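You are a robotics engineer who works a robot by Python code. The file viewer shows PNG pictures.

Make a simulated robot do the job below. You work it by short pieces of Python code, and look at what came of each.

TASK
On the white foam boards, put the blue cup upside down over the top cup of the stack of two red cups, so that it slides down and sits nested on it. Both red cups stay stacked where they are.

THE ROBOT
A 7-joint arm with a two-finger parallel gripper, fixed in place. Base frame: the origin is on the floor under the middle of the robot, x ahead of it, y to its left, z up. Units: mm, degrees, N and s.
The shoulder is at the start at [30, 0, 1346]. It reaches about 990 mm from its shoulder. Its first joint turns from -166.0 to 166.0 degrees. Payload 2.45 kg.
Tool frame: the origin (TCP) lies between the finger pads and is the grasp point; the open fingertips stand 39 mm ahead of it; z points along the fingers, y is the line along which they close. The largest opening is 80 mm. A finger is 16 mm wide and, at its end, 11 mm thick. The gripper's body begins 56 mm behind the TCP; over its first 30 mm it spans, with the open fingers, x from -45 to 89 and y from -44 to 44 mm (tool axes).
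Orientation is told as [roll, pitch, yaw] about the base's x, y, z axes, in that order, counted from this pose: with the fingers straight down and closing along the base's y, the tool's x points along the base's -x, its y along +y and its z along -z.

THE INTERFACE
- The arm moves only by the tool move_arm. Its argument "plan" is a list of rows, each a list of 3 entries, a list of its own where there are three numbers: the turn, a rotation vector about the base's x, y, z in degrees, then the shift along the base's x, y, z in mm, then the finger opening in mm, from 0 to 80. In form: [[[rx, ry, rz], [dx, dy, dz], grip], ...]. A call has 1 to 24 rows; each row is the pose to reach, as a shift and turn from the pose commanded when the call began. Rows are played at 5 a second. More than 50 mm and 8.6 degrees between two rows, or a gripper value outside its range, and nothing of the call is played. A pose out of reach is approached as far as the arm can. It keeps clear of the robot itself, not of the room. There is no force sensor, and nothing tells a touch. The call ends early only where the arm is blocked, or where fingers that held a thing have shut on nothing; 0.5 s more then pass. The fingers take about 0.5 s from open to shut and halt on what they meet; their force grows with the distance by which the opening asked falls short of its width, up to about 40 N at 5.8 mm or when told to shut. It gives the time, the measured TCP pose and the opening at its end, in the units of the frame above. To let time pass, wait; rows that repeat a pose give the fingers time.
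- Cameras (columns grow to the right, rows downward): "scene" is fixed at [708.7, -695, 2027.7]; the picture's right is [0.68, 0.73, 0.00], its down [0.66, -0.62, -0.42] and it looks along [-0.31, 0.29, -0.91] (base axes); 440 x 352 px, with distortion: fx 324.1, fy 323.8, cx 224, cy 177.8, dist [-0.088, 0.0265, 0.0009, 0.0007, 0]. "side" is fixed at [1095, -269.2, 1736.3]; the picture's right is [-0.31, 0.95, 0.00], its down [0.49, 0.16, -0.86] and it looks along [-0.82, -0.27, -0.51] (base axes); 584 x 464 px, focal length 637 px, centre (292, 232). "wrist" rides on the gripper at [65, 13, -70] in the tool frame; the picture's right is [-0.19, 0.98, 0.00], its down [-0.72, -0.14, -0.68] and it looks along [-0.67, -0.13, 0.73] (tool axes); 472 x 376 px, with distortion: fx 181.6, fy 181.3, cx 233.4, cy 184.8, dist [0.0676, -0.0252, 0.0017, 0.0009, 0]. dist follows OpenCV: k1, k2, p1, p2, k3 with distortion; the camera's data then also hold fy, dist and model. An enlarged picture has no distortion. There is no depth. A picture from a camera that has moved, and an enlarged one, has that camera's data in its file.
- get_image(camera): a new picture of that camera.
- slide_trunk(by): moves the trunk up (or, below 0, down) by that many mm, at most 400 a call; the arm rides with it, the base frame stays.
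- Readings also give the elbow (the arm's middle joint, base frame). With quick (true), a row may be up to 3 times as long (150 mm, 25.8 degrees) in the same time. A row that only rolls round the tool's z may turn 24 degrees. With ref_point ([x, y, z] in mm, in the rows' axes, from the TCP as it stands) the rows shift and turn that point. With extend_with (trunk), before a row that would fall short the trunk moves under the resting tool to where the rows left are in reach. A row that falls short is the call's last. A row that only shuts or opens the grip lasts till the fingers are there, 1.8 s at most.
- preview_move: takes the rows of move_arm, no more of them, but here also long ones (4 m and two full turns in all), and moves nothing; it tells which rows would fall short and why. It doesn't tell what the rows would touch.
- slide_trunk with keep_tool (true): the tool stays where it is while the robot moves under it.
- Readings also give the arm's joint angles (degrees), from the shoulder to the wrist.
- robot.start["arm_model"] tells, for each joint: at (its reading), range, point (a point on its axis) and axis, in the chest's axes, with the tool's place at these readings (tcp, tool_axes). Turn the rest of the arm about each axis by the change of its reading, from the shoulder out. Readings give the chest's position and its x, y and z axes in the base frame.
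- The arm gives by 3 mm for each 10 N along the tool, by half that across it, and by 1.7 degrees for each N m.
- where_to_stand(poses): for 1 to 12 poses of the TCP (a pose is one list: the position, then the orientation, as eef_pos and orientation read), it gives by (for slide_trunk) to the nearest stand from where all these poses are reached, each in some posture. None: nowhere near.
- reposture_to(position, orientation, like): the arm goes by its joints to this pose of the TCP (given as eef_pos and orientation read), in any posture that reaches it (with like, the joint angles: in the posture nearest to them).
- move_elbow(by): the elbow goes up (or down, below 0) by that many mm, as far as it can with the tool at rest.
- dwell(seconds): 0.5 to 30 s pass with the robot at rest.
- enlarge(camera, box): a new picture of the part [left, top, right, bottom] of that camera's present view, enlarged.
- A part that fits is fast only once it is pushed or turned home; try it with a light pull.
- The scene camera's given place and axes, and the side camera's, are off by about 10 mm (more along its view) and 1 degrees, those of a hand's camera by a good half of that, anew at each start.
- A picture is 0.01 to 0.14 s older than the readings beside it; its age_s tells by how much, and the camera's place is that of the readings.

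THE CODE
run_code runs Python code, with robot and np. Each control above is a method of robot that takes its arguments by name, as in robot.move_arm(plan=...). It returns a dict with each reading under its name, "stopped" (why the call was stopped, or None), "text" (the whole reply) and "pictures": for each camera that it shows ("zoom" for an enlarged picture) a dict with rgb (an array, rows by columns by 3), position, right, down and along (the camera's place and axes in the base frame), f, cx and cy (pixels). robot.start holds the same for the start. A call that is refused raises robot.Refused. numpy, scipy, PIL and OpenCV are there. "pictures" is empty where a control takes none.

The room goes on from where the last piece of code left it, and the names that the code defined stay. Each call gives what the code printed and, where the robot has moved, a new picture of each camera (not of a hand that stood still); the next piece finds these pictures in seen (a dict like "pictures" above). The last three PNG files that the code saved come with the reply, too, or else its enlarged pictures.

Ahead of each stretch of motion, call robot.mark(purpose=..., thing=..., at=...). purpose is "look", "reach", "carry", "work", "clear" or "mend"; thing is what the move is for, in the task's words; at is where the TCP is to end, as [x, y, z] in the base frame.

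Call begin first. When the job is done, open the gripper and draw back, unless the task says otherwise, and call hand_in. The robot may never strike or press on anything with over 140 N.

Request:
begin()

```text
The code runs in /workdir/runs/start0.
time_s: 0.0
eef_pos: [195.5, -394.8, 1485.2]
orientation: [0.0, 0.0, 0.0]
opening: 80.1
joint angles: [58.8, 2.5, -8.8, 102.7, 0.4, 74.8, -67.7]
elbow: [55.0, -51.2, 1750.5]
trunk travel left (down, up): [-375.0, 165.0]
chest position: [0.4, -0.3, 1346.7]
chest axes: [[1.0, 0.0003, -0.0002], [-0.0003, 1.0, 0.0001], [0.0002, -0.0001, 1.0]]
at 0 s; pictures: scene, wrist, side
```

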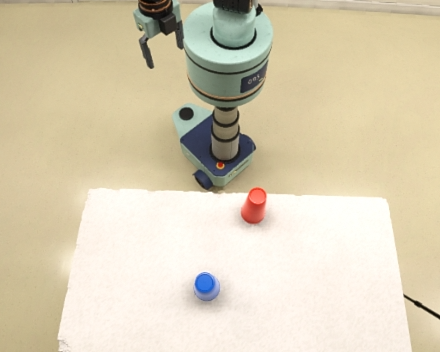

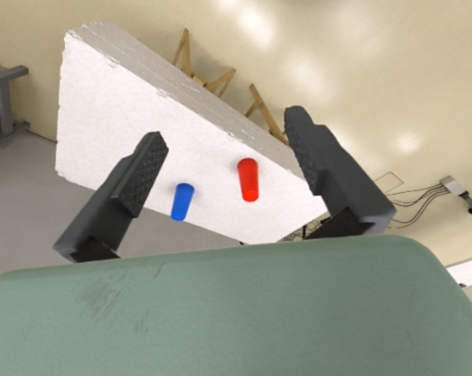

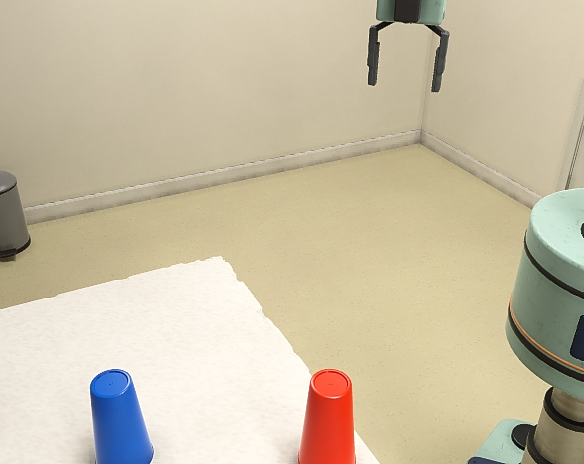

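```python
import pprint
print(robot.start.keys())
for k,v in robot.start.items():
    if k not in('pictures',): print(k, v)
for c,p in robot.start['pictures'].items():
    print(c,{k:v for k,v in p.items() if k!='rgb'})
z1=robot.enlarge(camera='scene',box=[180,255,240,315])['pictures']['zoom']
z2=robot.enlarge(camera='scene',box=[225,175,285,235])['pictures']['zoom']
z3=robot.enlarge(camera='side',box=[60,344,400,464])['pictures']['zoom']
for z in (z1,z2,z3): print({k:(v if k!='rgb' else v.shape) for k,v in z.items()})
```

```text
dict_keys(['stopped', 'text', 'time_s', 'eef_pos', 'orientation', 'opening', 'joint angles', 'elbow', 'trunk travel left (down, up)', 'chest position', 'chest axes', 'pictures', 'arm_model'])
stopped None
text time_s: 0.0
eef_pos: [195.5, -394.8, 1485.2]
orientation: [0.0, 0.0, 0.0]
opening: 80.1
joint angles: [58.8, 2.5, -8.8, 102.7, 0.4, 74.8, -67.7]
elbow: [55.0, -51.2, 1750.5]
trunk travel left (down, up): [-375.0, 165.0]
chest position: [0.4, -0.3, 1346.7]
chest axes: [[1.0, 0.0003, -0.0002], [-0.0003, 1.0, 0.0001], [0.0002, -0.0001, 1.0]]
time_s 0.0
eef_pos [195.5, -394.8, 1485.2]
orientation [0.0, 0.0, 0.0]
opening 80.1
joint angles [58.8, 2.5, -8.8, 102.7, 0.4, 74.8, -67.7]
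elbow [55.0, -51.2, 1750.5]
trunk travel left (down, up) [-375.0, 165.0]
chest position [0.4, -0.3, 1346.7]
chest axes [[1.0, 0.0003, -0.0002], [-0.0003, 1.0, 0.0001], [0.0002, -0.0001, 1.0]]
arm_model {'at': [58.77, 2.51, -8.82, 102.71, 0.4, 74.81, -67.7], 'range': [[-164.0, 164.0], [-84.0, 118.0], [-147.0, 147.0], [2.0, 147.0], [-164.0, 164.0], [-115.0, 115.0], [-172.0, 172.0]], 'point': [[29.7, 0.1, -172.9], [29.7, 0.1, 0.3], [32.4, -4.5, 121.8], [53.9, -51.6, 403.8], [102.0, -168.0, 410.6], [195.2, -395.4, 343.9], [195.2, -395.4, 273.9]], 'axis': [[0.0002, -0.0001, -1.0], [0.8551, 0.5184, 0.0002], [0.0225, -0.0374, 0.999], [0.9244, 0.3813, -0.0065], [0.3664, -0.8929, -0.2618], [0.9252, 0.3796, 0.0002], [0.0003, -0.0002, -1.0]], 'slides': [False, False, False, False, False, False, False], 'tcp': [195.3, -395.4, 140.3], 'tool_axes': [[-1.0, -0.0002, -0.0003], [-0.0002, 1.0, -0.0002], [0.0003, -0.0002, -1.0]]}
scene {'position': array([ 708.7, -695. , 2027.7]), 'right': array([0.6812, 0.7321, 0.    ]), 'down': array([ 0.6638, -0.6176, -0.4219]), 'along': array([-0.3089,  0.2874, -0.9066]), 'f': 324.1, 'cx': 224.0, 'cy': 177.8, 'fy': 323.8, 'dist': array([-0.088 ,  0.0265,  0.0009,  0.0007,  0.    ]), 'model': 'radial', 'age_s': 0.029}
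wrist {'position': array([ 131.8, -383.3, 1556.6]), 'right': array([0.1935, 0.9811, 0.0014]), 'down': array([ 0.7189, -0.1428,  0.6803]), 'along': array([ 0.6676, -0.1307, -0.7329]), 'f': 181.6, 'cx': 233.4, 'cy': 184.8, 'fy': 181.3, 'dist': array([ 0.0676, -0.0252,  0.0017,  0.0009,  0.    ]), 'model': 'radial', 'age_s': 0.037}
side {'position': array([1095. , -269.2, 1736.3]), 'right': array([-0.3097,  0.9508,  0.    ]), 'down': array([ 0.4876,  0.1588, -0.8585]), 'along': array([-0.8163, -0.2659, -0.5128]), 'f': 637.4, 'cx': 292.0, 'cy': 232.0, 'age_s': 0.032}
{'position': array([ 708.7, -695. , 2027.7]), 'right': array([0.6812, 0.7321, 0.    ]), 'down': array([ 0.6638, -0.6176, -0.4219]), 'along': array([-0.3089,  0.2874, -0.9066]), 'f': 1836.5, 'cx': 301.0, 'cy': -439.9, 'age_s': 0.029, 'rgb': (351, 440, 3)}
{'position': array([ 708.7, -695. , 2027.7]), 'right': array([0.6812, 0.7321, 0.    ]), 'down': array([ 0.6638, -0.6176, -0.4219]), 'along': array([-0.3089,  0.2874, -0.9066]), 'f': 1881.2, 'cx': 39.0, 'cy': 16.5, 'age_s': 0.029, 'rgb': (351, 440, 3)}
{'position': array([1095. , -269.2, 1736.3]), 'right': array([-0.3097,  0.9508,  0.    ]), 'down': array([ 0.4876,  0.1588, -0.8585]), 'along': array([-0.8163, -0.2659, -0.5128]), 'f': 1094.9, 'cx': 398.5, 'cy': 65.5, 'age_s': 0.032, 'rgb': (464, 584, 3)}
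at 0 s; pictures: 002_zoom.png, 003_zoom.png, 004_zoom.png
```

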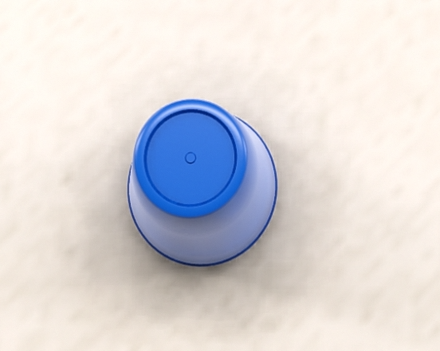

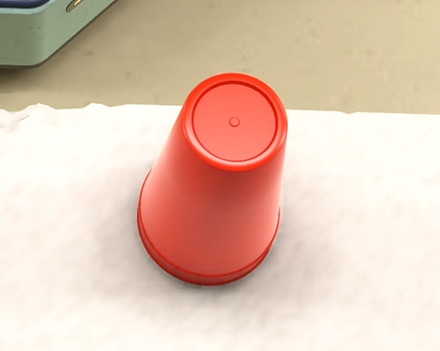

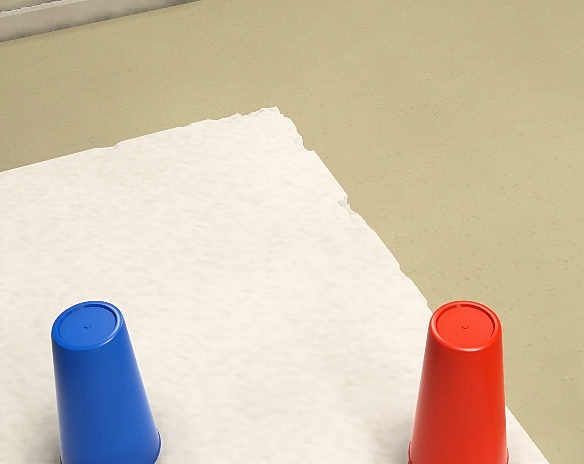

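```python
import cv2
from PIL import Image
def ray(p,u,v):
    x=(u-p['cx'])/p['f']; y=(v-p['cy'])/p.get('fy',p['f'])
    if p.get('dist') is not None:
        K=np.array([[p['f'],0,p['cx']],[0,p.get('fy',p['f']),p['cy']],[0,0,1.]])
        x,y=cv2.undistortPoints(np.array([[[u,v]]],float),K,np.array(p['dist']))[0,0]
    d=np.array(p['right'])*x+np.array(p['down'])*y+np.array(p['along'])
    return np.array(p['position'],float),d/np.linalg.norm(d)
def proj(p,X):
    X=np.atleast_2d(X)-np.array(p['position'])
    c=np.stack([X@np.array(p['right']),X@np.array(p['down']),X@np.array(p['along'])],1)
    K=np.array([[p['f'],0,p['cx']],[0,p.get('fy',p['f']),p['cy']],[0,0,1.]])
    d=np.array(p['dist']) if p.get('dist') is not None else np.zeros(5)
    return cv2.projectPoints(c,np.zeros(3),np.zeros(3),K,d)[0][:,0]
def tri(rs):
    A=np.zeros((3,3));b=np.zeros(3)
    for o,d in rs:
        M=np.eye(3)-np.outer(d,d);A+=M;b+=M@o
    X=np.linalg.solve(A,b)
    return X,[round(float(np.linalg.norm(np.cross(X-o,d))),1) for o,d in rs]
print('blue',tri([ray(z1,190.5,158),ray(z3,87,326)]))
print('red',tri([ray(z2,234,122),ray(z3,465,326)]))
w1=robot.enlarge(camera='wrist',box=[160,145,280,235])['pictures']['zoom']
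s1=robot.enlarge(camera='side',box=[60,364,185,464])['pictures']['zoom']
s2=robot.enlarge(camera='side',box=[270,364,395,464])['pictures']['zoom']
for z in (w1,s1,s2): print({k:(v if k!='rgb' else v.shape) for k,v in z.items()})
```

```text
blue (array([ 601.95409023, -663.84496636, 1163.95176324]), [5.5, 5.5])
red (array([ 528.06065591, -398.82266175, 1176.01519742]), [5.4, 5.4])
{'position': array([ 131.8, -383.3, 1556.6]), 'right': array([0.1935, 0.9811, 0.0014]), 'down': array([ 0.7189, -0.1428,  0.6803]), 'along': array([ 0.6676, -0.1307, -0.7329]), 'f': 719.9, 'cx': 288.1, 'cy': 168.0, 'age_s': 0.037, 'rgb': (376, 472, 3)}
{'position': array([1095. , -269.2, 1736.3]), 'right': array([-0.3097,  0.9508,  0.    ]), 'down': array([ 0.4876,  0.1588, -0.8585]), 'along': array([-0.8163, -0.2659, -0.5128]), 'f': 2957.6, 'cx': 1078.5, 'cy': -612.5, 'age_s': 0.032, 'rgb': (464, 584, 3)}
{'position': array([1095. , -269.2, 1736.3]), 'right': array([-0.3097,  0.9508,  0.    ]), 'down': array([ 0.4876,  0.1588, -0.8585]), 'along': array([-0.8163, -0.2659, -0.5128]), 'f': 2957.6, 'cx': 104.1, 'cy': -612.5, 'age_s': 0.032, 'rgb': (464, 584, 3)}
at 0 s; pictures: 005_zoom.png, 006_zoom.png, 007_zoom.png
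```

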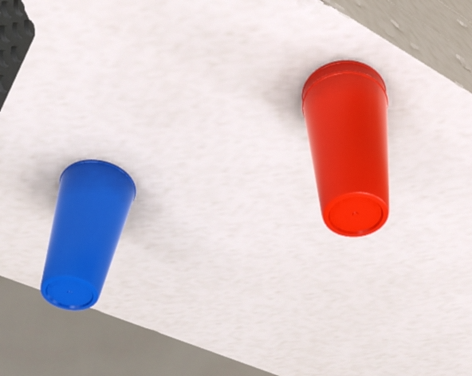

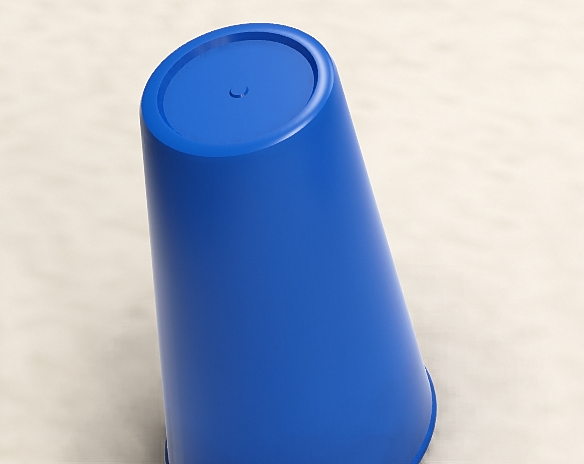

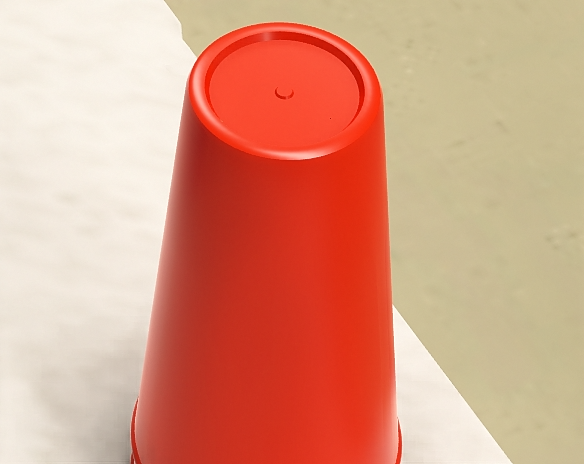

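```python
rb=[ray(z1,190.5,158),ray(s1,238,92),ray(w1,68,293)]
rr=[ray(z2,234,122),ray(s2,284.5,93),ray(w1,354.5,213.5)]
for n,r in (('blue',rb),('red',rr)):
    print(n,tri(r),tri(r[:2]),tri(r[1:]),tri([r[0],r[2]]))
B=tri(rb)[0];R=tri(rr)[0]
def onz(p,u,v,z):
    o,d=ray(p,u,v);return o+d*(z-o[2])/d[2]
print('top dia blue', np.linalg.norm(onz(z1,133,158,1165)-onz(z1,248,158,1165)))
print('top dia red', np.linalg.norm(onz(z2,181,121,1177)-onz(z2,288,121,1177)))
for z in (1000,1020,1030,1040,1050):
    a,b=onz(z1,127,188,z),onz(z1,278,188,z)
    print(z,np.linalg.norm(a-b),(a+b)/2,onz(z1,190.5,158,1163))
    a,b=onz(z2,137,219,z),onz(z2,281,212,z)
    print(z,np.linalg.norm(a-b),(a+b)/2,onz(z2,234,122,1175))
g1=robot.enlarge(camera='scene',box=[120,0,210,72])['pictures']['zoom']
g2=robot.enlarge(camera='side',box=[345,0,470,100])['pictures']['zoom']
tcp=np.array(robot.start['eef_pos'])
for g in (g1,g2):
    print(proj(g,[tcp+[0,-45,-39],tcp+[0,45,-39]]))
```

```text
blue (array([ 600.09281405, -667.23613123, 1163.52802981]), [7.5, 4.9, 6.3]) (array([ 601.84465537, -663.77632652, 1163.52549666]), [5.4, 5.4]) (array([ 601.99945767, -672.88621018, 1160.41452565]), [3.0, 3.0]) (array([ 595.87143834, -665.01277352, 1169.45148205]), [5.6, 5.6])
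red (array([ 529.9888882 , -402.88205618, 1179.79842471]), [8.1, 5.4, 7.3]) (array([ 527.92855568, -398.60111717, 1175.32150023]), [5.4, 5.4]) (array([ 533.70276207, -406.21506936, 1176.33231972]), [4.2, 4.2]) (array([ 525.7465288 , -404.30407398, 1188.03459971]), [5.9, 5.9])
top dia blue 51.7470279373893
top dia red 52.02668221144187
1000 80.41061886859704 [ 592.82744025 -658.83807768 1000.        ] [ 597.89363012 -659.97856704 1163.        ]
1000 82.96942217987348 [ 517.3607455  -383.57671316 1000.        ] [ 524.40161084 -393.74970006 1175.        ]
1020 78.84575326835186 [ 595.08242827 -659.5418224  1020.        ] [ 597.89363012 -659.97856704 1163.        ]
1020 81.35475988192901 [ 521.08438576 -389.63730062 1020.        ] [ 524.40161084 -393.74970006 1175.        ]
1030 78.0633204682293 [ 596.20992229 -659.89369476 1030.        ] [ 597.89363012 -659.97856704 1163.        ]
1030 80.54742873295686 [ 522.94620588 -392.66759436 1030.        ] [ 524.40161084 -393.74970006 1175.        ]
1040 77.28088766810667 [ 597.3374163  -660.24556712 1040.        ] [ 597.89363012 -659.97856704 1163.        ]
1040 79.74009758398462 [ 524.80802601 -395.69788809 1040.        ] [ 524.40161084 -393.74970006 1175.        ]
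1050 76.49845486798404 [ 598.46491031 -660.59743947 1050.        ] [ 597.89363012 -659.97856704 1163.        ]
1050 78.93276643501247 [ 526.66984614 -398.72818182 1050.        ] [ 524.40161084 -393.74970006 1175.        ]
[[181.41275176 346.15684745]
 [314.97746418 258.34538432]]
[[126.82010919 386.35242739]
 [416.45194985 414.82708903]]
at 0 s; pictures: 008_zoom.png, 009_zoom.png
```

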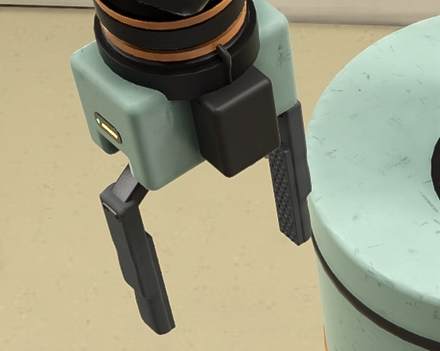

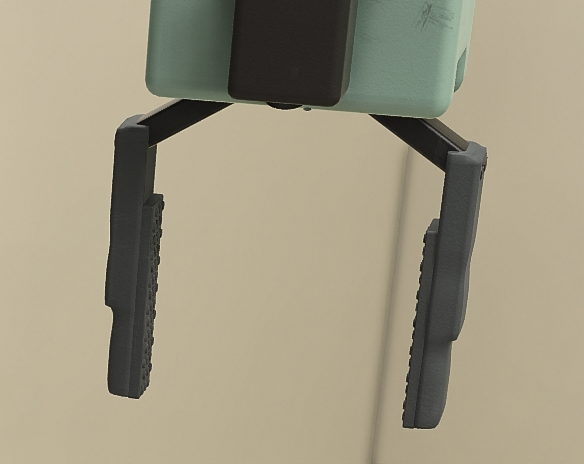

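```python
from scipy.spatial.transform import Rotation as Ro, Slerp
R0=np.diag([-1.,1,-1])
def Rof(o): return Ro.from_euler('xyz',o,degrees=True)
def toolR(o): return Rof(o).as_matrix()@R0
cur_p=np.array(robot.start['eef_pos']); cur_o=[0,0,0]
G=np.array([601,-668,1137.])
for t in (0,30,35,40,45,50,55,60):
    o=[0,-t,-49]
    r=robot.preview_move(plan=[[Rof(o).as_rotvec(degrees=True).tolist(),(G-cur_p).tolist(),80]])
    print(t,r['text'])
    r=robot.where_to_stand(poses=[list(G)+o,list(G+[0,0,160])+o,[531,-404,1160,0,-t,-39],[531,-404,1300,0,-t,-39]])
    print('   ',r['text'])
```

```text
0 would fall short: row 1 (row 1: the arm is stretched; short by 125.0 mm and 11.0 degrees; no clear posture reaches the last pose from here; with extend_with the robot looks for a place from which the rows are in reach)
    by: None
30 every row is in reach
    by: None
35 every row is in reach
    by: None
40 every row is in reach
    by: None
45 every row is in reach
    by: 0.0
50 every row is in reach
    by: 0.0
55 every row is in reach
    by: 0.0
60 every row is in reach
    by: 0.0
at 0 s; pictures: scene, wrist, side
```

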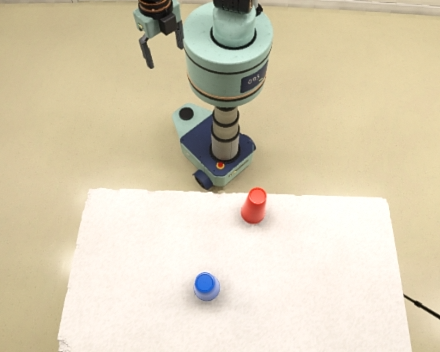

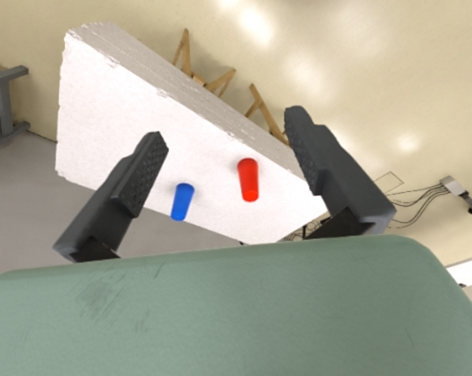

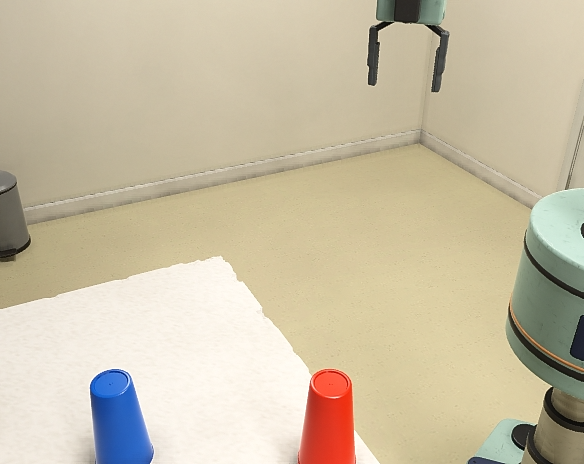

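```python
cmd_p=np.array(robot.start['eef_pos'],float); cmd_R=Rof([0,0,0])
def ease(n,a=0.25):
    t=np.linspace(0,1,1001); v=np.minimum(1,np.minimum(t/a,(1-t)/a))+0.05; s=np.cumsum(v); s=(s-s[0])/(s[-1]-s[0])
    return np.interp(np.arange(1,n+1)/n,t,s)
def mkplan(p,o,grip,n):
    rv=(Rof(o)*cmd_R.inv()).as_rotvec(degrees=True); d=np.array(p)-cmd_p
    return [[(rv*s).tolist(),(d*s).tolist(),grip] for s in ease(n)]
def play(plan,**kw):
    global cmd_p,cmd_R
    r=robot.move_arm(plan=plan,**kw)
    cmd_p=cmd_p+np.array(plan[-1][1]); cmd_R=Ro.from_rotvec(plan[-1][0],degrees=True)*cmd_R
    print(r['text']); print('cmd',cmd_p)
    return r
Og=[0,-45,-49]
zt=toolR(Og)[:,2]; print(zt)
PRE=G-110*zt
plan=mkplan(PRE,Og,80,15)
pv=robot.preview_move(plan=plan)['text'];print(pv)
if 'every row' in pv:
    robot.mark(purpose='reach',thing='blue cup',at=G.tolist())
    r1=play(plan)
```

```text
[ 0.46390379 -0.53366026 -0.70710678]
every row is in reach
time_s: 3.6
eef_pos: [550.5, -609.1, 1215.2]
orientation: [-0.2, -44.9, -48.8]
opening: 80.1
joint angles: [46.3, 51.8, -5.6, 77.6, 32.7, 6.7, -30.1]
elbow: [262.6, -251.9, 1567.4]
joints allow a turn about the tool's z of: [230.0, -230.0]
trunk travel left (down, up): [-375.0, 165.0]
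chest position: [0.3, -0.6, 1346.7]
chest axes: [[1.0, 0.0003, -0.0002], [-0.0003, 1.0, 0.0003], [0.0002, -0.0003, 1.0]]
cmd [ 549.97058329 -609.29737118 1214.78174593]
at 4 s; pictures: scene, wrist, side
```

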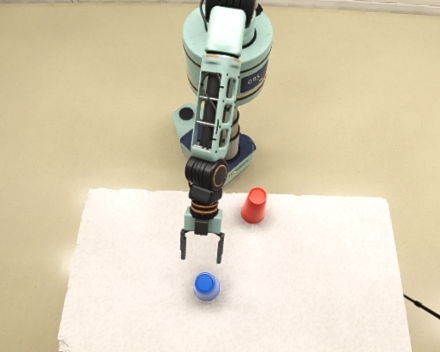

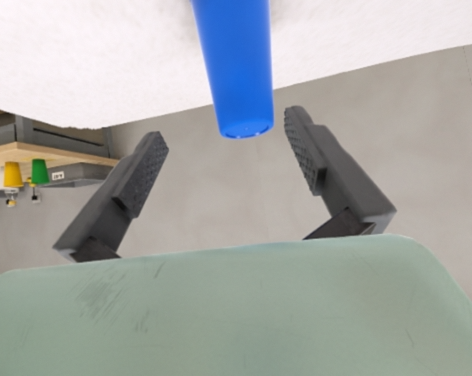

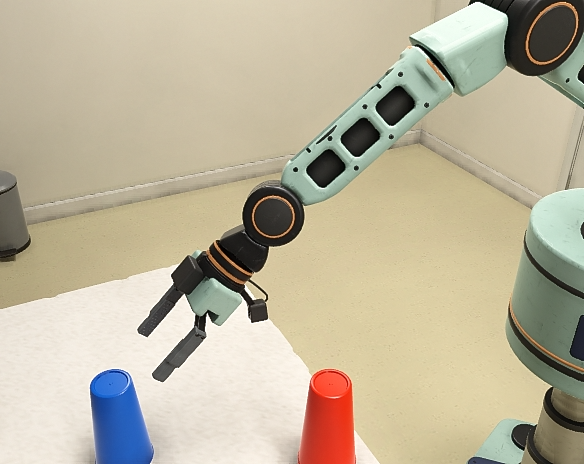

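```python
seen1=dict(seen)
h1=robot.enlarge(camera='scene',box=[155,228,250,304])['pictures']['zoom']
h2=robot.enlarge(camera='side',box=[80,290,225,406])['pictures']['zoom']
h3=robot.enlarge(camera='wrist',box=[135,20,325,172])['pictures']['zoom']
T1=np.array(r1['eef_pos']);M1=toolR(r1['orientation'])
for g in (h1,h2,h3):
    print({k:(v if k!='rgb' else v.shape) for k,v in g.items()})
    print(proj(g,[T1+M1@[0,-45.5,39],T1+M1@[0,45.5,39],[601,-668,1163]]))
```

```text
{'position': array([ 708.7, -695. , 2027.7]), 'right': array([0.6812, 0.7321, 0.    ]), 'down': array([ 0.6638, -0.6176, -0.4219]), 'along': array([-0.3089,  0.2874, -0.9066]), 'f': 1456.2, 'cx': 318.6, 'cy': -226.2, 'age_s': 0.038, 'rgb': (351, 440, 3)}
[[154.42584597 156.2707908 ]
 [314.03626993 173.51204748]
 [223.98973067 262.13373961]]
{'position': array([1095. , -269.2, 1736.3]), 'right': array([-0.3097,  0.9508,  0.    ]), 'down': array([ 0.4876,  0.1588, -0.8585]), 'along': array([-0.8163, -0.2659, -0.5128]), 'f': 2549.7, 'cx': 850.0, 'cy': -232.0, 'age_s': 0.041, 'rgb': (464, 584, 3)}
[[252.01329575 177.92177088]
 [313.98416373 358.72607586]
 [132.05777633 364.65002464]]
{'position': array([ 497.2, -530.1, 1218.3]), 'right': array([0.8295, 0.5416, 0.1363]), 'down': array([-0.0897, -0.1115,  0.9897]), 'along': array([ 0.5513, -0.8332, -0.0439]), 'f': 458.4, 'cx': 244.5, 'cy': 405.8, 'age_s': 0.046, 'rgb': (376, 472, 3)}
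[[ 90.17493332 338.14787958]
 [421.70815797 280.54899624]
 [254.68446419 277.99642061]]
at 4 s; pictures: 030_zoom.png, 031_zoom.png, 032_zoom.png
```

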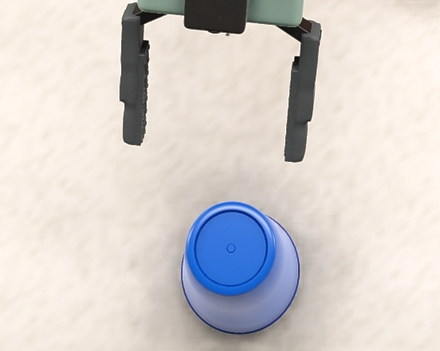

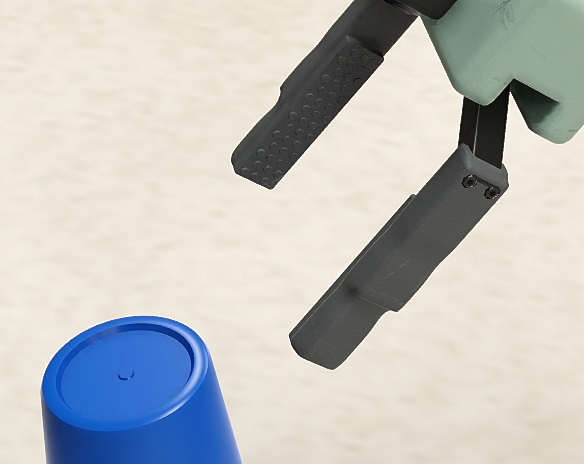

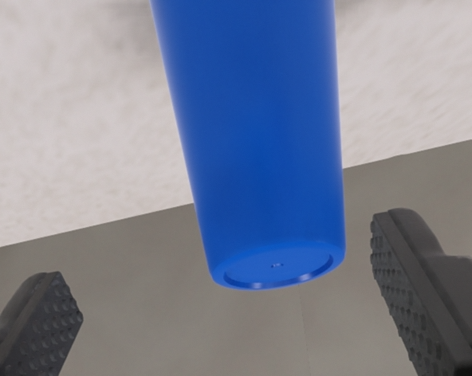

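```python
from scipy.optimize import least_squares
T0=np.array(robot.start['eef_pos']);M0=toolR([0,0,0])
def corr(p,x,M=None):
    q=dict(p); dt=x[:3]; rv=x[3:6]
    if M is not None: dt=M@dt; rv=M@rv
    Q=Ro.from_rotvec(rv,degrees=True).as_matrix()
    q['position']=np.array(p['position'])+dt
    for k in('right','down','along'): q[k]=Q@np.array(p[k])
    return q
obs=[ # cam, pic, M, point, uv, sigma
(0,g1,None,T0+M0@[0,-45.5,39],(158,323),2.5),(0,g1,None,T0+M0@[0,45.5,39],(295,234),2.5),
(1,g2,None,T0+M0@[0,-45.5,39],(129,389),3.5),(1,g2,None,T0+M0@[0,45.5,39],(423,419),3.5),
(0,h1,None,T1+M1@[-7,-45.5,39],(133,145),2),(0,h1,None,T1+M1@[-7,45.5,39],(294.5,162),2),
(1,h2,None,T1+M1@[0,-45.5,39],(251,173),3.5),(1,h2,None,T1+M1@[0,45.5,39],(312,356),3.5),
(2,h3,M1,T1+M1@[7.5,-45.5,39],(45,273),5),(2,h3,M1,T1+M1@[7.5,45.5,39],(392,210),5),
(0,z1,None,'B',(190.5,158),1),(1,s1,None,'B',(238,92),1.5),(2,w1,M0,'B',(68,293),2),(2,h3,M1,'B',(277,265.5),3),
(0,z2,None,'R',(234,122),1),(1,s2,None,'R',(284.5,93),1.5),(2,w1,M0,'R',(354.5,213.5),2),
]
def res(x,show=False):
    out=[]
    for c,p,M,P,uv,s in obs:
        if isinstance(P,str): P=x[18:21] if P=='B' else x[21:24]
        e=proj(corr(p,x[6*c:6*c+6],M),P)[0]-uv
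        if show: print(c,uv,e.round(1))
        out+=list(e/s)
    out+=list(x[:18]/np.array([8,8,8,.7,.7,.7]*2+[4,4,4,.4,.4,.4]))
    return np.array(out)
x0=np.r_[np.zeros(18),B,R]
sol=least_squares(res,x0);X=sol.x;res(X,True)
print(X[:18].reshape(3,6).round(2));print(X[18:21],X[21:24])
print(np.sqrt(np.diag(np.linalg.inv(sol.jac.T@sol.jac)))[18:])
```

```text
0 (158, 323) [0.4 0.1]
0 (295, 234) [-0.4 -0. ]
1 (129, 389) [ 0.7 -0.4]
1 (423, 419) [-0.6  0.1]
0 (133, 145) [ 0.4 -0.6]
0 (294.5, 162) [-0.1 -0.7]
1 (251, 173) [-0.8  1.5]
1 (312, 356) [-1.  -0.4]
2 (45, 273) [-0.3  2.4]
2 (392, 210) [2.4 0.5]
0 (190.5, 158) [-0.   0.2]
1 (238, 92) [ 0.2 -0.1]
2 (68, 293) [1.3 0.3]
2 (277, 265.5) [-1.2  0.3]
0 (234, 122) [0.  0.1]
1 (284.5, 93) [ 0.  -0.1]
2 (354.5, 213.5) [ 0.1 -0.1]
[[ 4.41  1.22 -2.88 -0.06 -0.67 -0.23]
 [ 0.    0.07  0.26  0.27  0.08  0.18]
 [-9.32  4.84 -4.93 -0.32 -0.35 -0.65]]
[ 614.10248723 -659.78025123 1171.3050228 ] [ 543.47439078 -398.63413773 1186.49334601]
[0.72636386 0.6902554  1.03442876 1.06843388 0.70811268 1.33445353]
at 4 s; pictures: none, as the robot has not moved
```

```python
Bc=X[18:21].copy();Rc=X[21:24].copy()
def C(c,p,M=None): return corr(p,X[6*c:6*c+6],M)
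for z in (1030,1040,1050,1060):
    a,b=onz(C(0,z1),127,188,z),onz(C(0,z1),278,188,z)
    print(z,np.linalg.norm(a-b).round(1),((a+b)/2).round(1))
    a,b=onz(C(0,z2),137,219,z),onz(C(0,z2),281,212,z)
    print(z,np.linalg.norm(a-b).round(1),((a+b)/2).round(1))
    print('  side rim',np.linalg.norm((onz(C(1,s1),437,405,z)-Bc)[:2]), 'wrist rim b',np.linalg.norm((onz(C(2,w1,M0),94,159,z)-Bc)[:2]),'r',np.linalg.norm((onz(C(2,w1,M0),346,60,z)-Rc)[:2]),np.linalg.norm((onz(C(2,w1,M0),346,71,z)-Rc)[:2]))
def circ(c,r,z):
    a=np.linspace(0,2*np.pi,40,endpoint=False);return np.stack([c[0]+r*np.cos(a),c[1]+r*np.sin(a),z+0*a],1)
def over(p,pts,k=2):
    im=cv2.resize(np.ascontiguousarray(p['rgb']),None,fx=k,fy=k,interpolation=cv2.INTER_CUBIC)
    for u,v in proj(p,pts):
        if abs(u)<5000 and abs(v)<5000: cv2.circle(im,(int(u*k),int(v*k)),2,(0,200,0),-1)
    return im
pts=np.vstack([circ(Bc,25.5,Bc[2]-1),circ(Bc,38,1050),circ(Rc,25.5,Rc[2]-1),circ(Rc,38,1050),circ(Rc,38,1065)])
ims=[cv2.resize(over(p,pts),(700,558),interpolation=cv2.INTER_AREA) for p in (C(0,z1),C(0,z2),C(1,s1),C(1,s2),C(2,w1,M0),C(2,h3,M1))]
Image.fromarray(np.vstack([np.hstack(ims[0:2]),np.hstack(ims[2:4]),np.hstack(ims[4:6])])).save('ov.png')
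```

```text
1030 77.7 [ 612.9 -659.4 1030. ]
1030 80.2 [ 541.2 -393.3 1030. ]
  side rim 38.43090006512314 wrist rim b 31.766796938815727 r 32.100728628082635 20.327735389393528
1040 76.9 [ 613.9 -659.7 1040. ]
1040 79.4 [ 542.9 -396.4 1040. ]
  side rim 38.22945388258741 wrist rim b 41.1179034394293 r 38.95552896153877 27.32580672430326
1050 76.1 [ 614.9 -660.1 1050. ]
1050 78.6 [ 544.6 -399.4 1050. ]
  side rim 40.02356898736363 wrist rim b 50.6347251626877 r 45.85066311805331 34.41208599845315
1060 75.4 [ 615.9 -660.4 1060. ]
1060 77.8 [ 546.4 -402.4 1060. ]
  side rim 43.56740605993891 wrist rim b 60.238771691428234 r 52.77032303794995 41.541457304168716
at 4 s; pictures: ov.png
```

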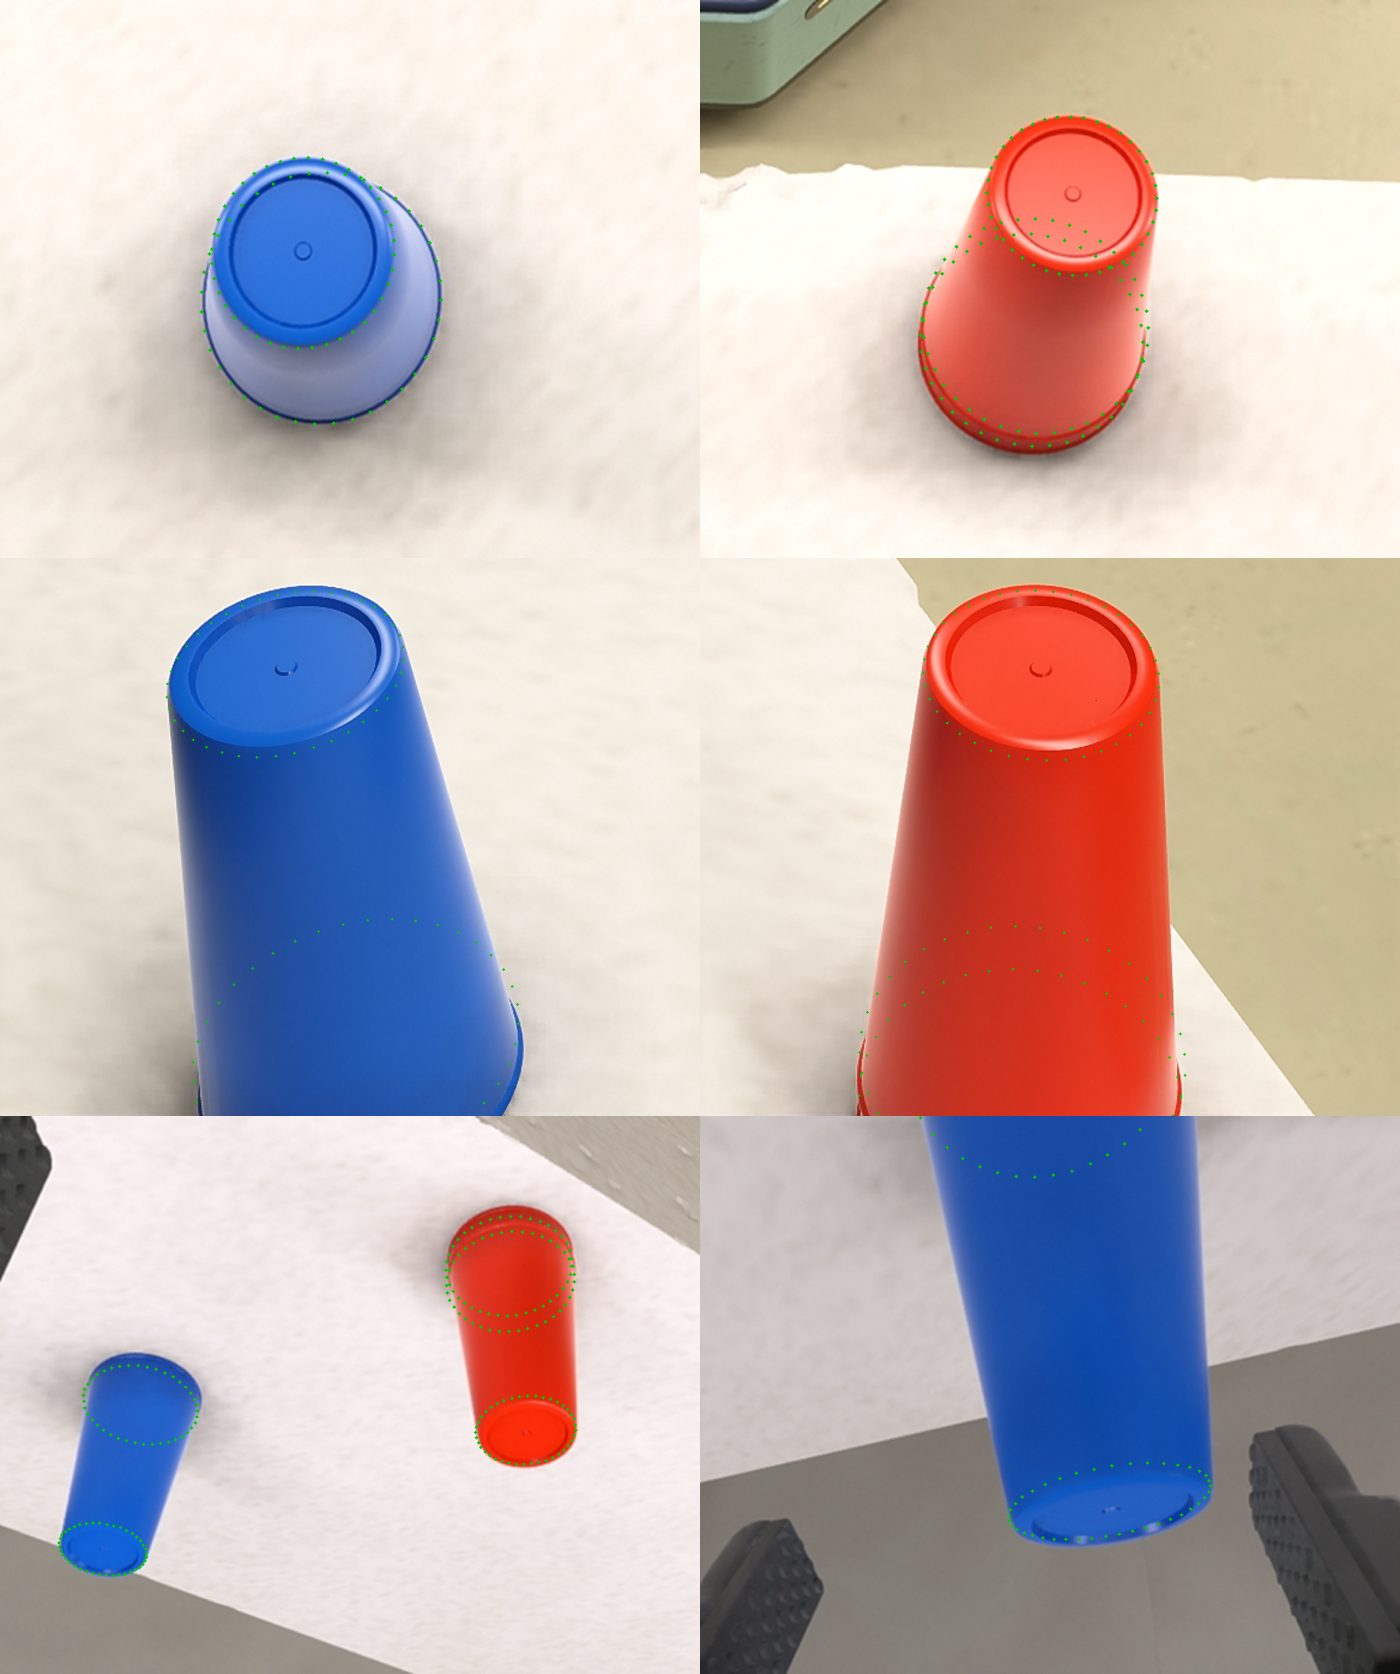

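```python
G=np.array([Bc[0]-0.4,Bc[1]-0.2,1144.])
plan=mkplan(G,Og,80,7)
pv=robot.preview_move(plan=plan)['text'];print(pv)
if 'every row' in pv:
    robot.mark(purpose='reach',thing='blue cup',at=G.tolist())
    r2=play(plan)
k1=robot.enlarge(camera='scene',box=[165,245,245,309])['pictures']['zoom']
k2=robot.enlarge(camera='side',box=[60,344,210,464])['pictures']['zoom']
```

```text
every row is in reach
time_s: 5.6
eef_pos: [614.0, -660.7, 1145.7]
orientation: [-0.3, -44.9, -48.7]
opening: 80.1
joint angles: [42.3, 71.1, -15.0, 50.2, 33.1, 16.3, -20.9]
elbow: [317.5, -275.1, 1439.4]
joints allow a turn about the tool's z of: [210.0, -210.0]
trunk travel left (down, up): [-375.0, 165.0]
chest position: [-0.1, -0.4, 1346.7]
chest axes: [[1.0, 0.0005, -0.0002], [-0.0005, 1.0, 0.0002], [0.0002, -0.0002, 1.0]]
cmd [ 613.70248723 -659.98025123 1144.        ]
at 6 s; pictures: scene, wrist, side, 035_zoom.png, 036_zoom.png
```

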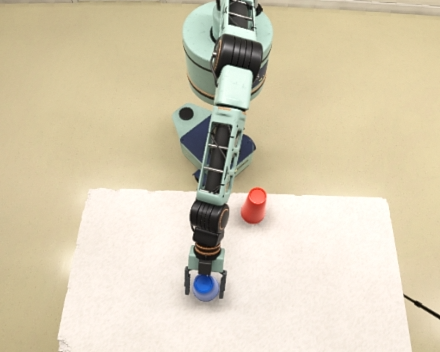

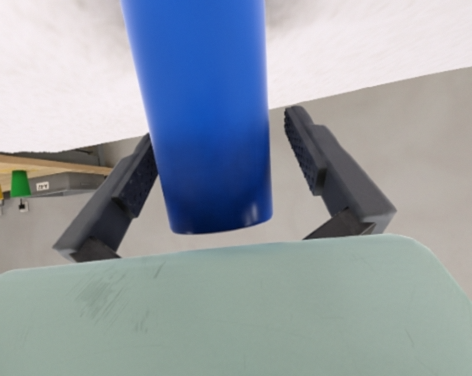

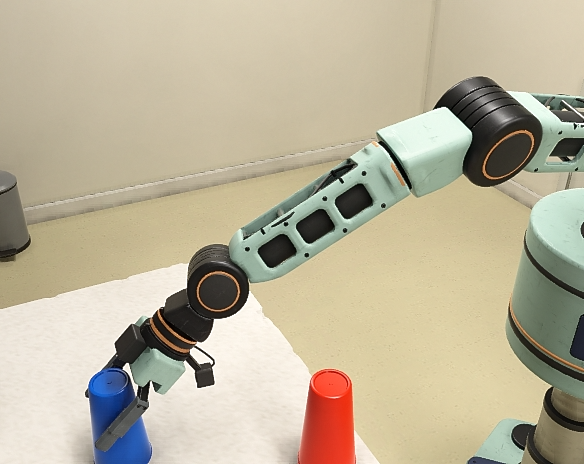

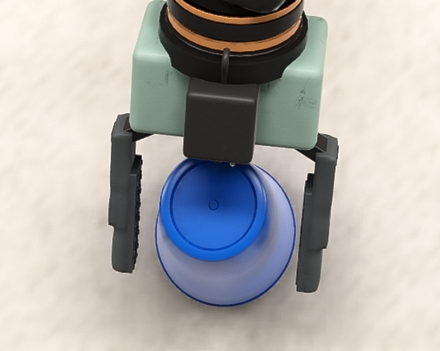

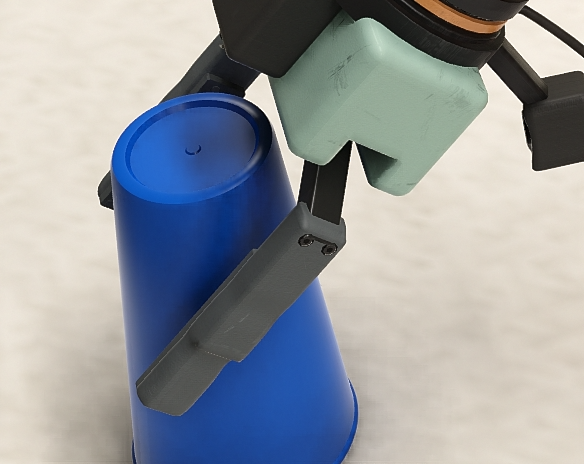

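```python
robot.mark(purpose='reach',thing='blue cup',at=G.tolist())
r3=play([[[0,0,0],[0,0,0],52.5]])
k3=robot.enlarge(camera='scene',box=[165,245,245,309])['pictures']['zoom']
k4=robot.enlarge(camera='side',box=[60,344,210,464])['pictures']['zoom']
```

```text
time_s: 7.2
eef_pos: [614.1, -662.7, 1143.9]
orientation: [-0.3, -44.9, -48.8]
opening: 56.6
joint angles: [42.4, 71.2, -15.1, 50.0, 33.0, 16.5, -20.8]
elbow: [316.2, -273.4, 1443.0]
joints allow a turn about the tool's z of: [210.0, -210.0]
trunk travel left (down, up): [-375.0, 165.0]
chest position: [0.5, -0.5, 1346.7]
chest axes: [[1.0, -0.0005, -0.0003], [0.0005, 1.0, 0.0002], [0.0003, -0.0002, 1.0]]
cmd [ 613.70248723 -659.98025123 1144.        ]
at 7 s; pictures: scene, wrist, side, 039_zoom.png, 040_zoom.png
```

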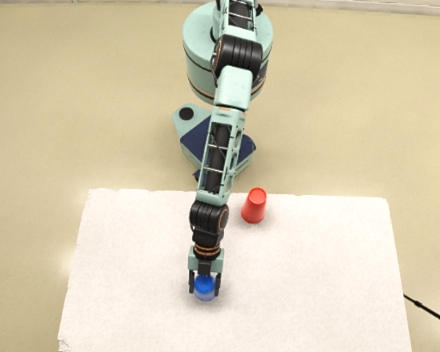

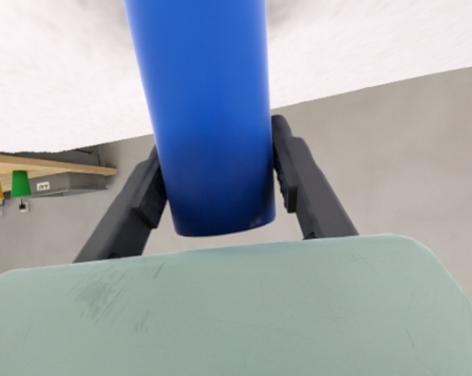

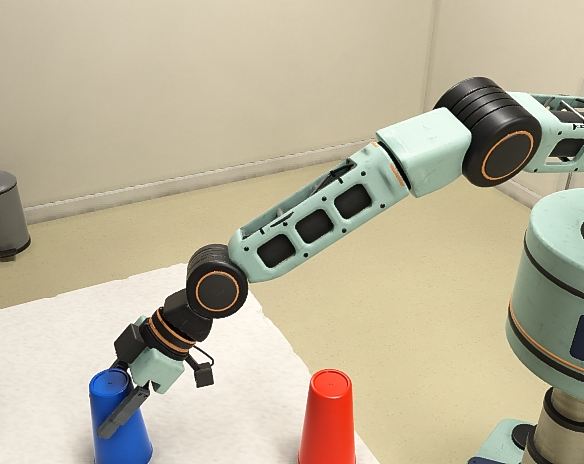

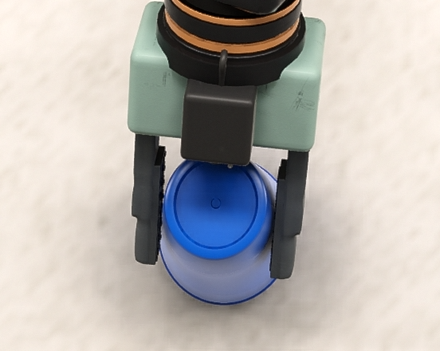

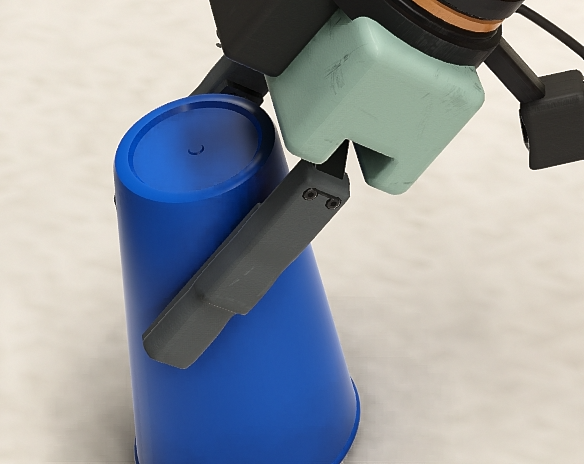

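```python
def bez(P,o,grip,n):
    P=[np.array(p,float) for p in P]
    t=np.linspace(0,1,500)[:,None]
    c=(1-t)**3*P[0]+3*(1-t)**2*t*P[1]+3*(1-t)*t**2*P[2]+t**3*P[3]
    L=np.r_[0,np.cumsum(np.linalg.norm(np.diff(c,axis=0),axis=1))];L/=L[-1]
    rv=(Rof(o)*cmd_R.inv()).as_rotvec(degrees=True)
    return [[(rv*s).tolist(),(np.array([np.interp(s,L,c[:,k]) for k in range(3)])-cmd_p).tolist(),grip] for s in ease(n,0.3)]
A=np.array([Rc[0],Rc[1],1314.]);Oa=[0,-45,-42]
plan=bez([cmd_p,cmd_p+[0,0,130],A+[35,-130,20],A],Oa,52.5,16)
for r in plan:
    p=cmd_p+r[1];print(p.round(0),'rim over red top',round(p[2]-107-1188.5),'dist',round(np.linalg.norm((p-Rc)[:2])))
pv=robot.preview_move(plan=plan)['text'];print(pv)
if 'every row' in pv:
    robot.mark(purpose='carry',thing='blue cup',at=[Rc[0],Rc[1],1175.])
    r4=play(plan)
    m1=robot.enlarge(camera='scene',box=[215,160,305,232])['pictures']['zoom']
    m2=robot.enlarge(camera='side',box=[220,240,460,430])['pictures']['zoom']
```

```text
[ 614. -660. 1149.] rim over red top -147 dist 271
[ 614. -659. 1160.] rim over red top -136 dist 270
[ 613. -657. 1177.] rim over red top -119 dist 267
[ 611. -651. 1200.] rim over red top -96 dist 261
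[ 608. -638. 1227.] rim over red top -69 dist 248
[ 603. -620. 1252.] rim over red top -43 dist 229
[ 597. -596. 1273.] rim over red top -22 dist 205
[ 590. -570. 1290.] rim over red top -6 dist 178
[ 582. -542. 1302.] rim over red top 7 dist 148
[ 574. -512. 1311.] rim over red top 15 dist 118
[ 566. -482. 1316.] rim over red top 20 dist 86
[ 558. -453. 1318.] rim over red top 22 dist 56
[ 552. -430. 1317.] rim over red top 22 dist 33
[ 547. -414. 1316.] rim over red top 20 dist 15
[ 545. -403. 1315.] rim over red top 19 dist 5
[ 543. -399. 1314.] rim over red top 18 dist 0
every row is in reach
time_s: 10.7
eef_pos: [545.4, -399.8, 1315.3]
orientation: [-0.4, -44.8, -41.7]
opening: 52.7
joint angles: [27.3, 26.4, -11.6, 108.5, 29.3, 1.1, -22.9]
elbow: [216.2, -107.4, 1695.4]
joints allow a turn about the tool's z of: [250.0, -340.0]
trunk travel left (down, up): [-375.0, 165.0]
chest position: [0.4, -0.2, 1346.7]
chest axes: [[1.0, -0.0001, -0.0003], [0.0001, 1.0, 0.0], [0.0003, 0.0, 1.0]]
cmd [ 543.47439078 -398.63413773 1314.        ]
at 11 s; pictures: scene, wrist, side, 044_zoom.png, 045_zoom.png
```

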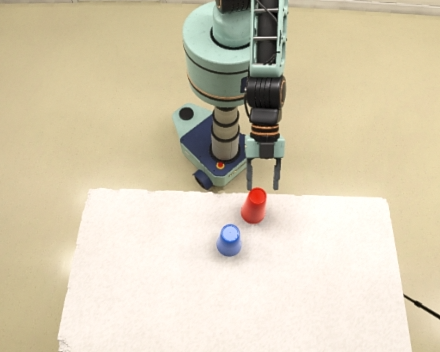

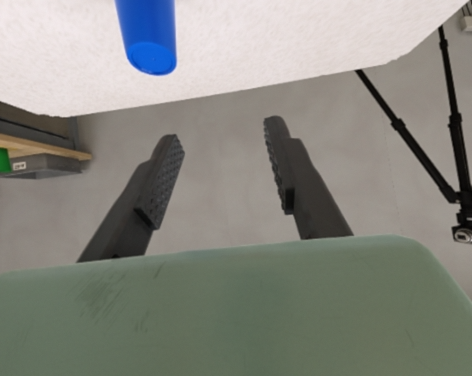

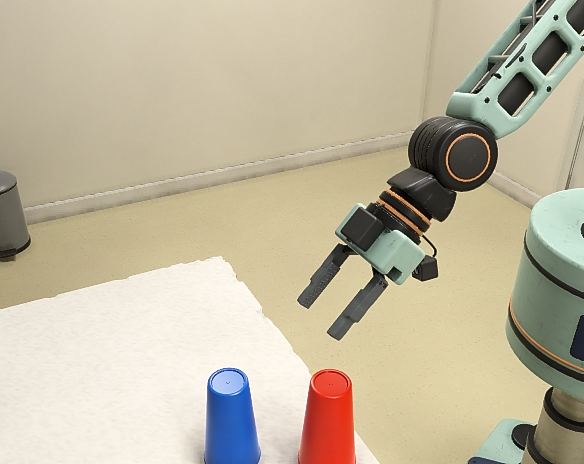

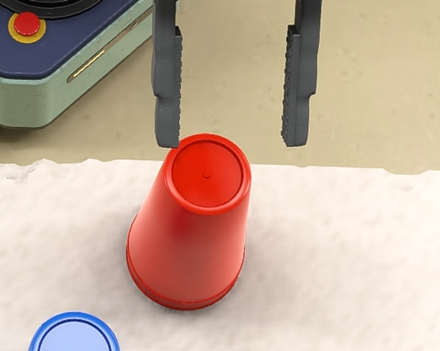

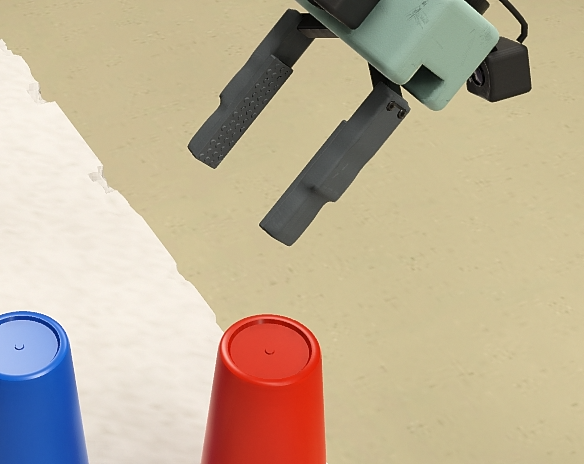

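```python
seen4=dict(seen);print(r4['stopped'])
n1=robot.enlarge(camera='scene',box=[195,212,265,268])['pictures']['zoom']
n2=robot.enlarge(camera='side',box=[170,364,295,464])['pictures']['zoom']
n3=robot.enlarge(camera='wrist',box=[90,0,210,96])['pictures']['zoom']
T4=np.array(r4['eef_pos']);M4=toolR(r4['orientation'])
print('red predicted',proj(C(0,m1),Rc),proj(C(1,m2),Rc))
for g in (C(0,m1),C(1,m2)):
    print(proj(g,[T4+M4@[0,-31.8,31],T4+M4@[0,31.8,31]]))
```

```text
None
red predicted [[206.7632153 174.4500023]] [[269.8267455  351.34568595]]
[[169.04124032 143.16723602]
 [294.66745181 141.35244071]]
[[198.27927131 159.01704397]
 [272.18248956 237.07518834]]
at 11 s; pictures: 047_zoom.png, 048_zoom.png, 049_zoom.png
```

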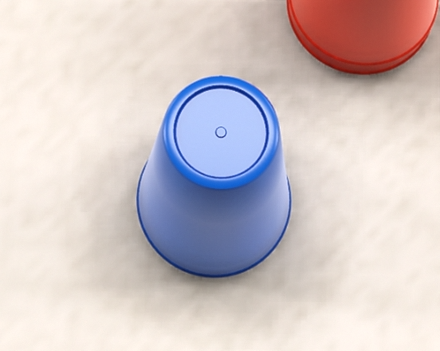

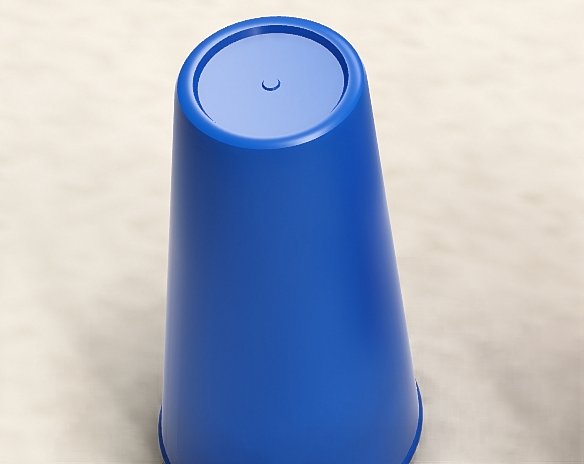

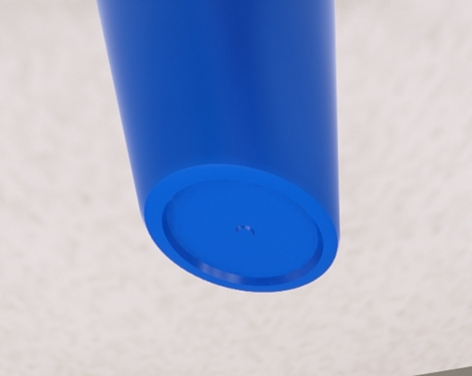

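```python
B2,e=tri([ray(C(0,n1),221,132),ray(C(1,n2),271,84),ray(C(2,n3,M4),245,231)]);print(B2,e)
print(tri([ray(C(0,n1),221,132),ray(C(1,n2),271,84)]))
print('dist to red',np.linalg.norm((B2-Rc)[:2]),'from shoulder',np.linalg.norm(B2[:2]-[30,0]))
def boxpts(x,y,z,s=6):
    return np.array(np.meshgrid(*[np.linspace(a,b,max(2,int((b-a)/s)+1)) for a,b in (x,y,z)])).reshape(3,-1).T
body=np.vstack([boxpts((-45,45),(-46,46),(-210,-56)),boxpts((45,92),(-10,36),(-105,-56))])
def fingers(w): return np.vstack([boxpts((-8,8),(w/2,w/2+14),(-50,39),4),boxpts((-8,8),(-w/2-14,-w/2),(-50,39),4)])
def cupdist(P,c,top):
    r=np.linalg.norm(P[:,:2]-c[:2],axis=1); d=top-P[:,2]
    rad=25.5+np.clip(d,0,None)*0.085
    return np.where(d>0,r-rad,np.hypot(np.clip(r-25.5,0,None),d)).min()
for yaw in (-42,-30,-20,-10,0):
    M=toolR([0,-45,yaw]);g=np.r_[B2[:2],1136]
    P=g+np.vstack([body,fingers(80)])@M.T
    print(yaw,cupdist(P,Rc,1189),cupdist(g+body@M.T,B2,1174),P[:,2].min())
```

```text
[ 565.83009989 -523.86390881 1171.50709883] [0.3, 0.1, 0.4]
(array([ 565.5947934 , -523.99482552, 1171.4343874 ]), [0.1, 0.1])
dist to red 127.20956447175271 from shoulder 749.3645914350684
-42 5.109354009583718 11.198722549424776 1102.7659812842323
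-30 22.674413106430404 11.198722549424756 1102.7659812842323
-20 33.021944297201145 11.198722549424756 1102.7659812842323
-10 37.96148204893478 11.198722549424767 1102.7659812842323
0 41.91266099000471 11.198722549424792 1102.7659812842323
at 11 s; pictures: none, as the robot has not moved
```

```python
O2=[0,-45,-22];M=toolR(O2)
G2=np.array([B2[0]-0.8,B2[1],1135.])
plan=bez([cmd_p,cmd_p+[-15,-70,-10],G2-115*M[:,2],G2],O2,80,13)
ok=True
for r in plan:
    p=cmd_p+r[1];Mr=(Ro.from_rotvec(r[0],degrees=True)*cmd_R).as_matrix()@R0
    P=p+np.vstack([body,fingers(80)])@Mr.T
    a,b=cupdist(P,Rc,1189),cupdist(P,B2,1174);ok&=(a>20 and b>7)
    print(p.round(0),round(a),round(b))
pv=robot.preview_move(plan=plan)['text'];print(pv,ok)
if ok and 'every row' in pv:
    robot.mark(purpose='mend',thing='blue cup',at=G2.tolist())
    r5=play(plan)
    p1=robot.enlarge(camera='scene',box=[190,205,270,269])['pictures']['zoom']
    p2=robot.enlarge(camera='side',box=[160,344,310,464])['pictures']['zoom']
```

```text
[ 543. -403. 1313.] 93 119
[ 540. -413. 1311.] 89 113
[ 535. -428. 1304.] 82 103
[ 529. -447. 1290.] 70 88
[ 523. -463. 1271.] 52 69
[ 520. -477. 1249.] 37 48
[ 521. -489. 1226.] 30 29
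[ 526. -499. 1202.] 25 16
[ 535. -508. 1179.] 25 13
[ 546. -515. 1159.] 26 10
[ 555. -520. 1146.] 29 10
[ 562. -523. 1138.] 31 10
[ 565. -524. 1135.] 32 10
every row is in reach True
time_s: 13.9
eef_pos: [565.7, -524.1, 1135.4]
orientation: [-0.2, -44.8, -21.9]
opening: 80.1
joint angles: [69.7, 59.5, 31.4, 86.6, 3.3, 0.6, -43.1]
elbow: [176.4, -338.2, 1521.7]
joints allow a turn about the tool's z of: [290.0, -210.0]
trunk travel left (down, up): [-375.0, 165.0]
chest position: [0.4, -0.3, 1346.7]
chest axes: [[1.0, -0.0001, -0.0003], [0.0001, 1.0, 0.0001], [0.0003, -0.0001, 1.0]]
cmd [ 565.03009989 -523.86390881 1135.        ]
at 14 s; pictures: scene, wrist, side, 052_zoom.png, 053_zoom.png
```

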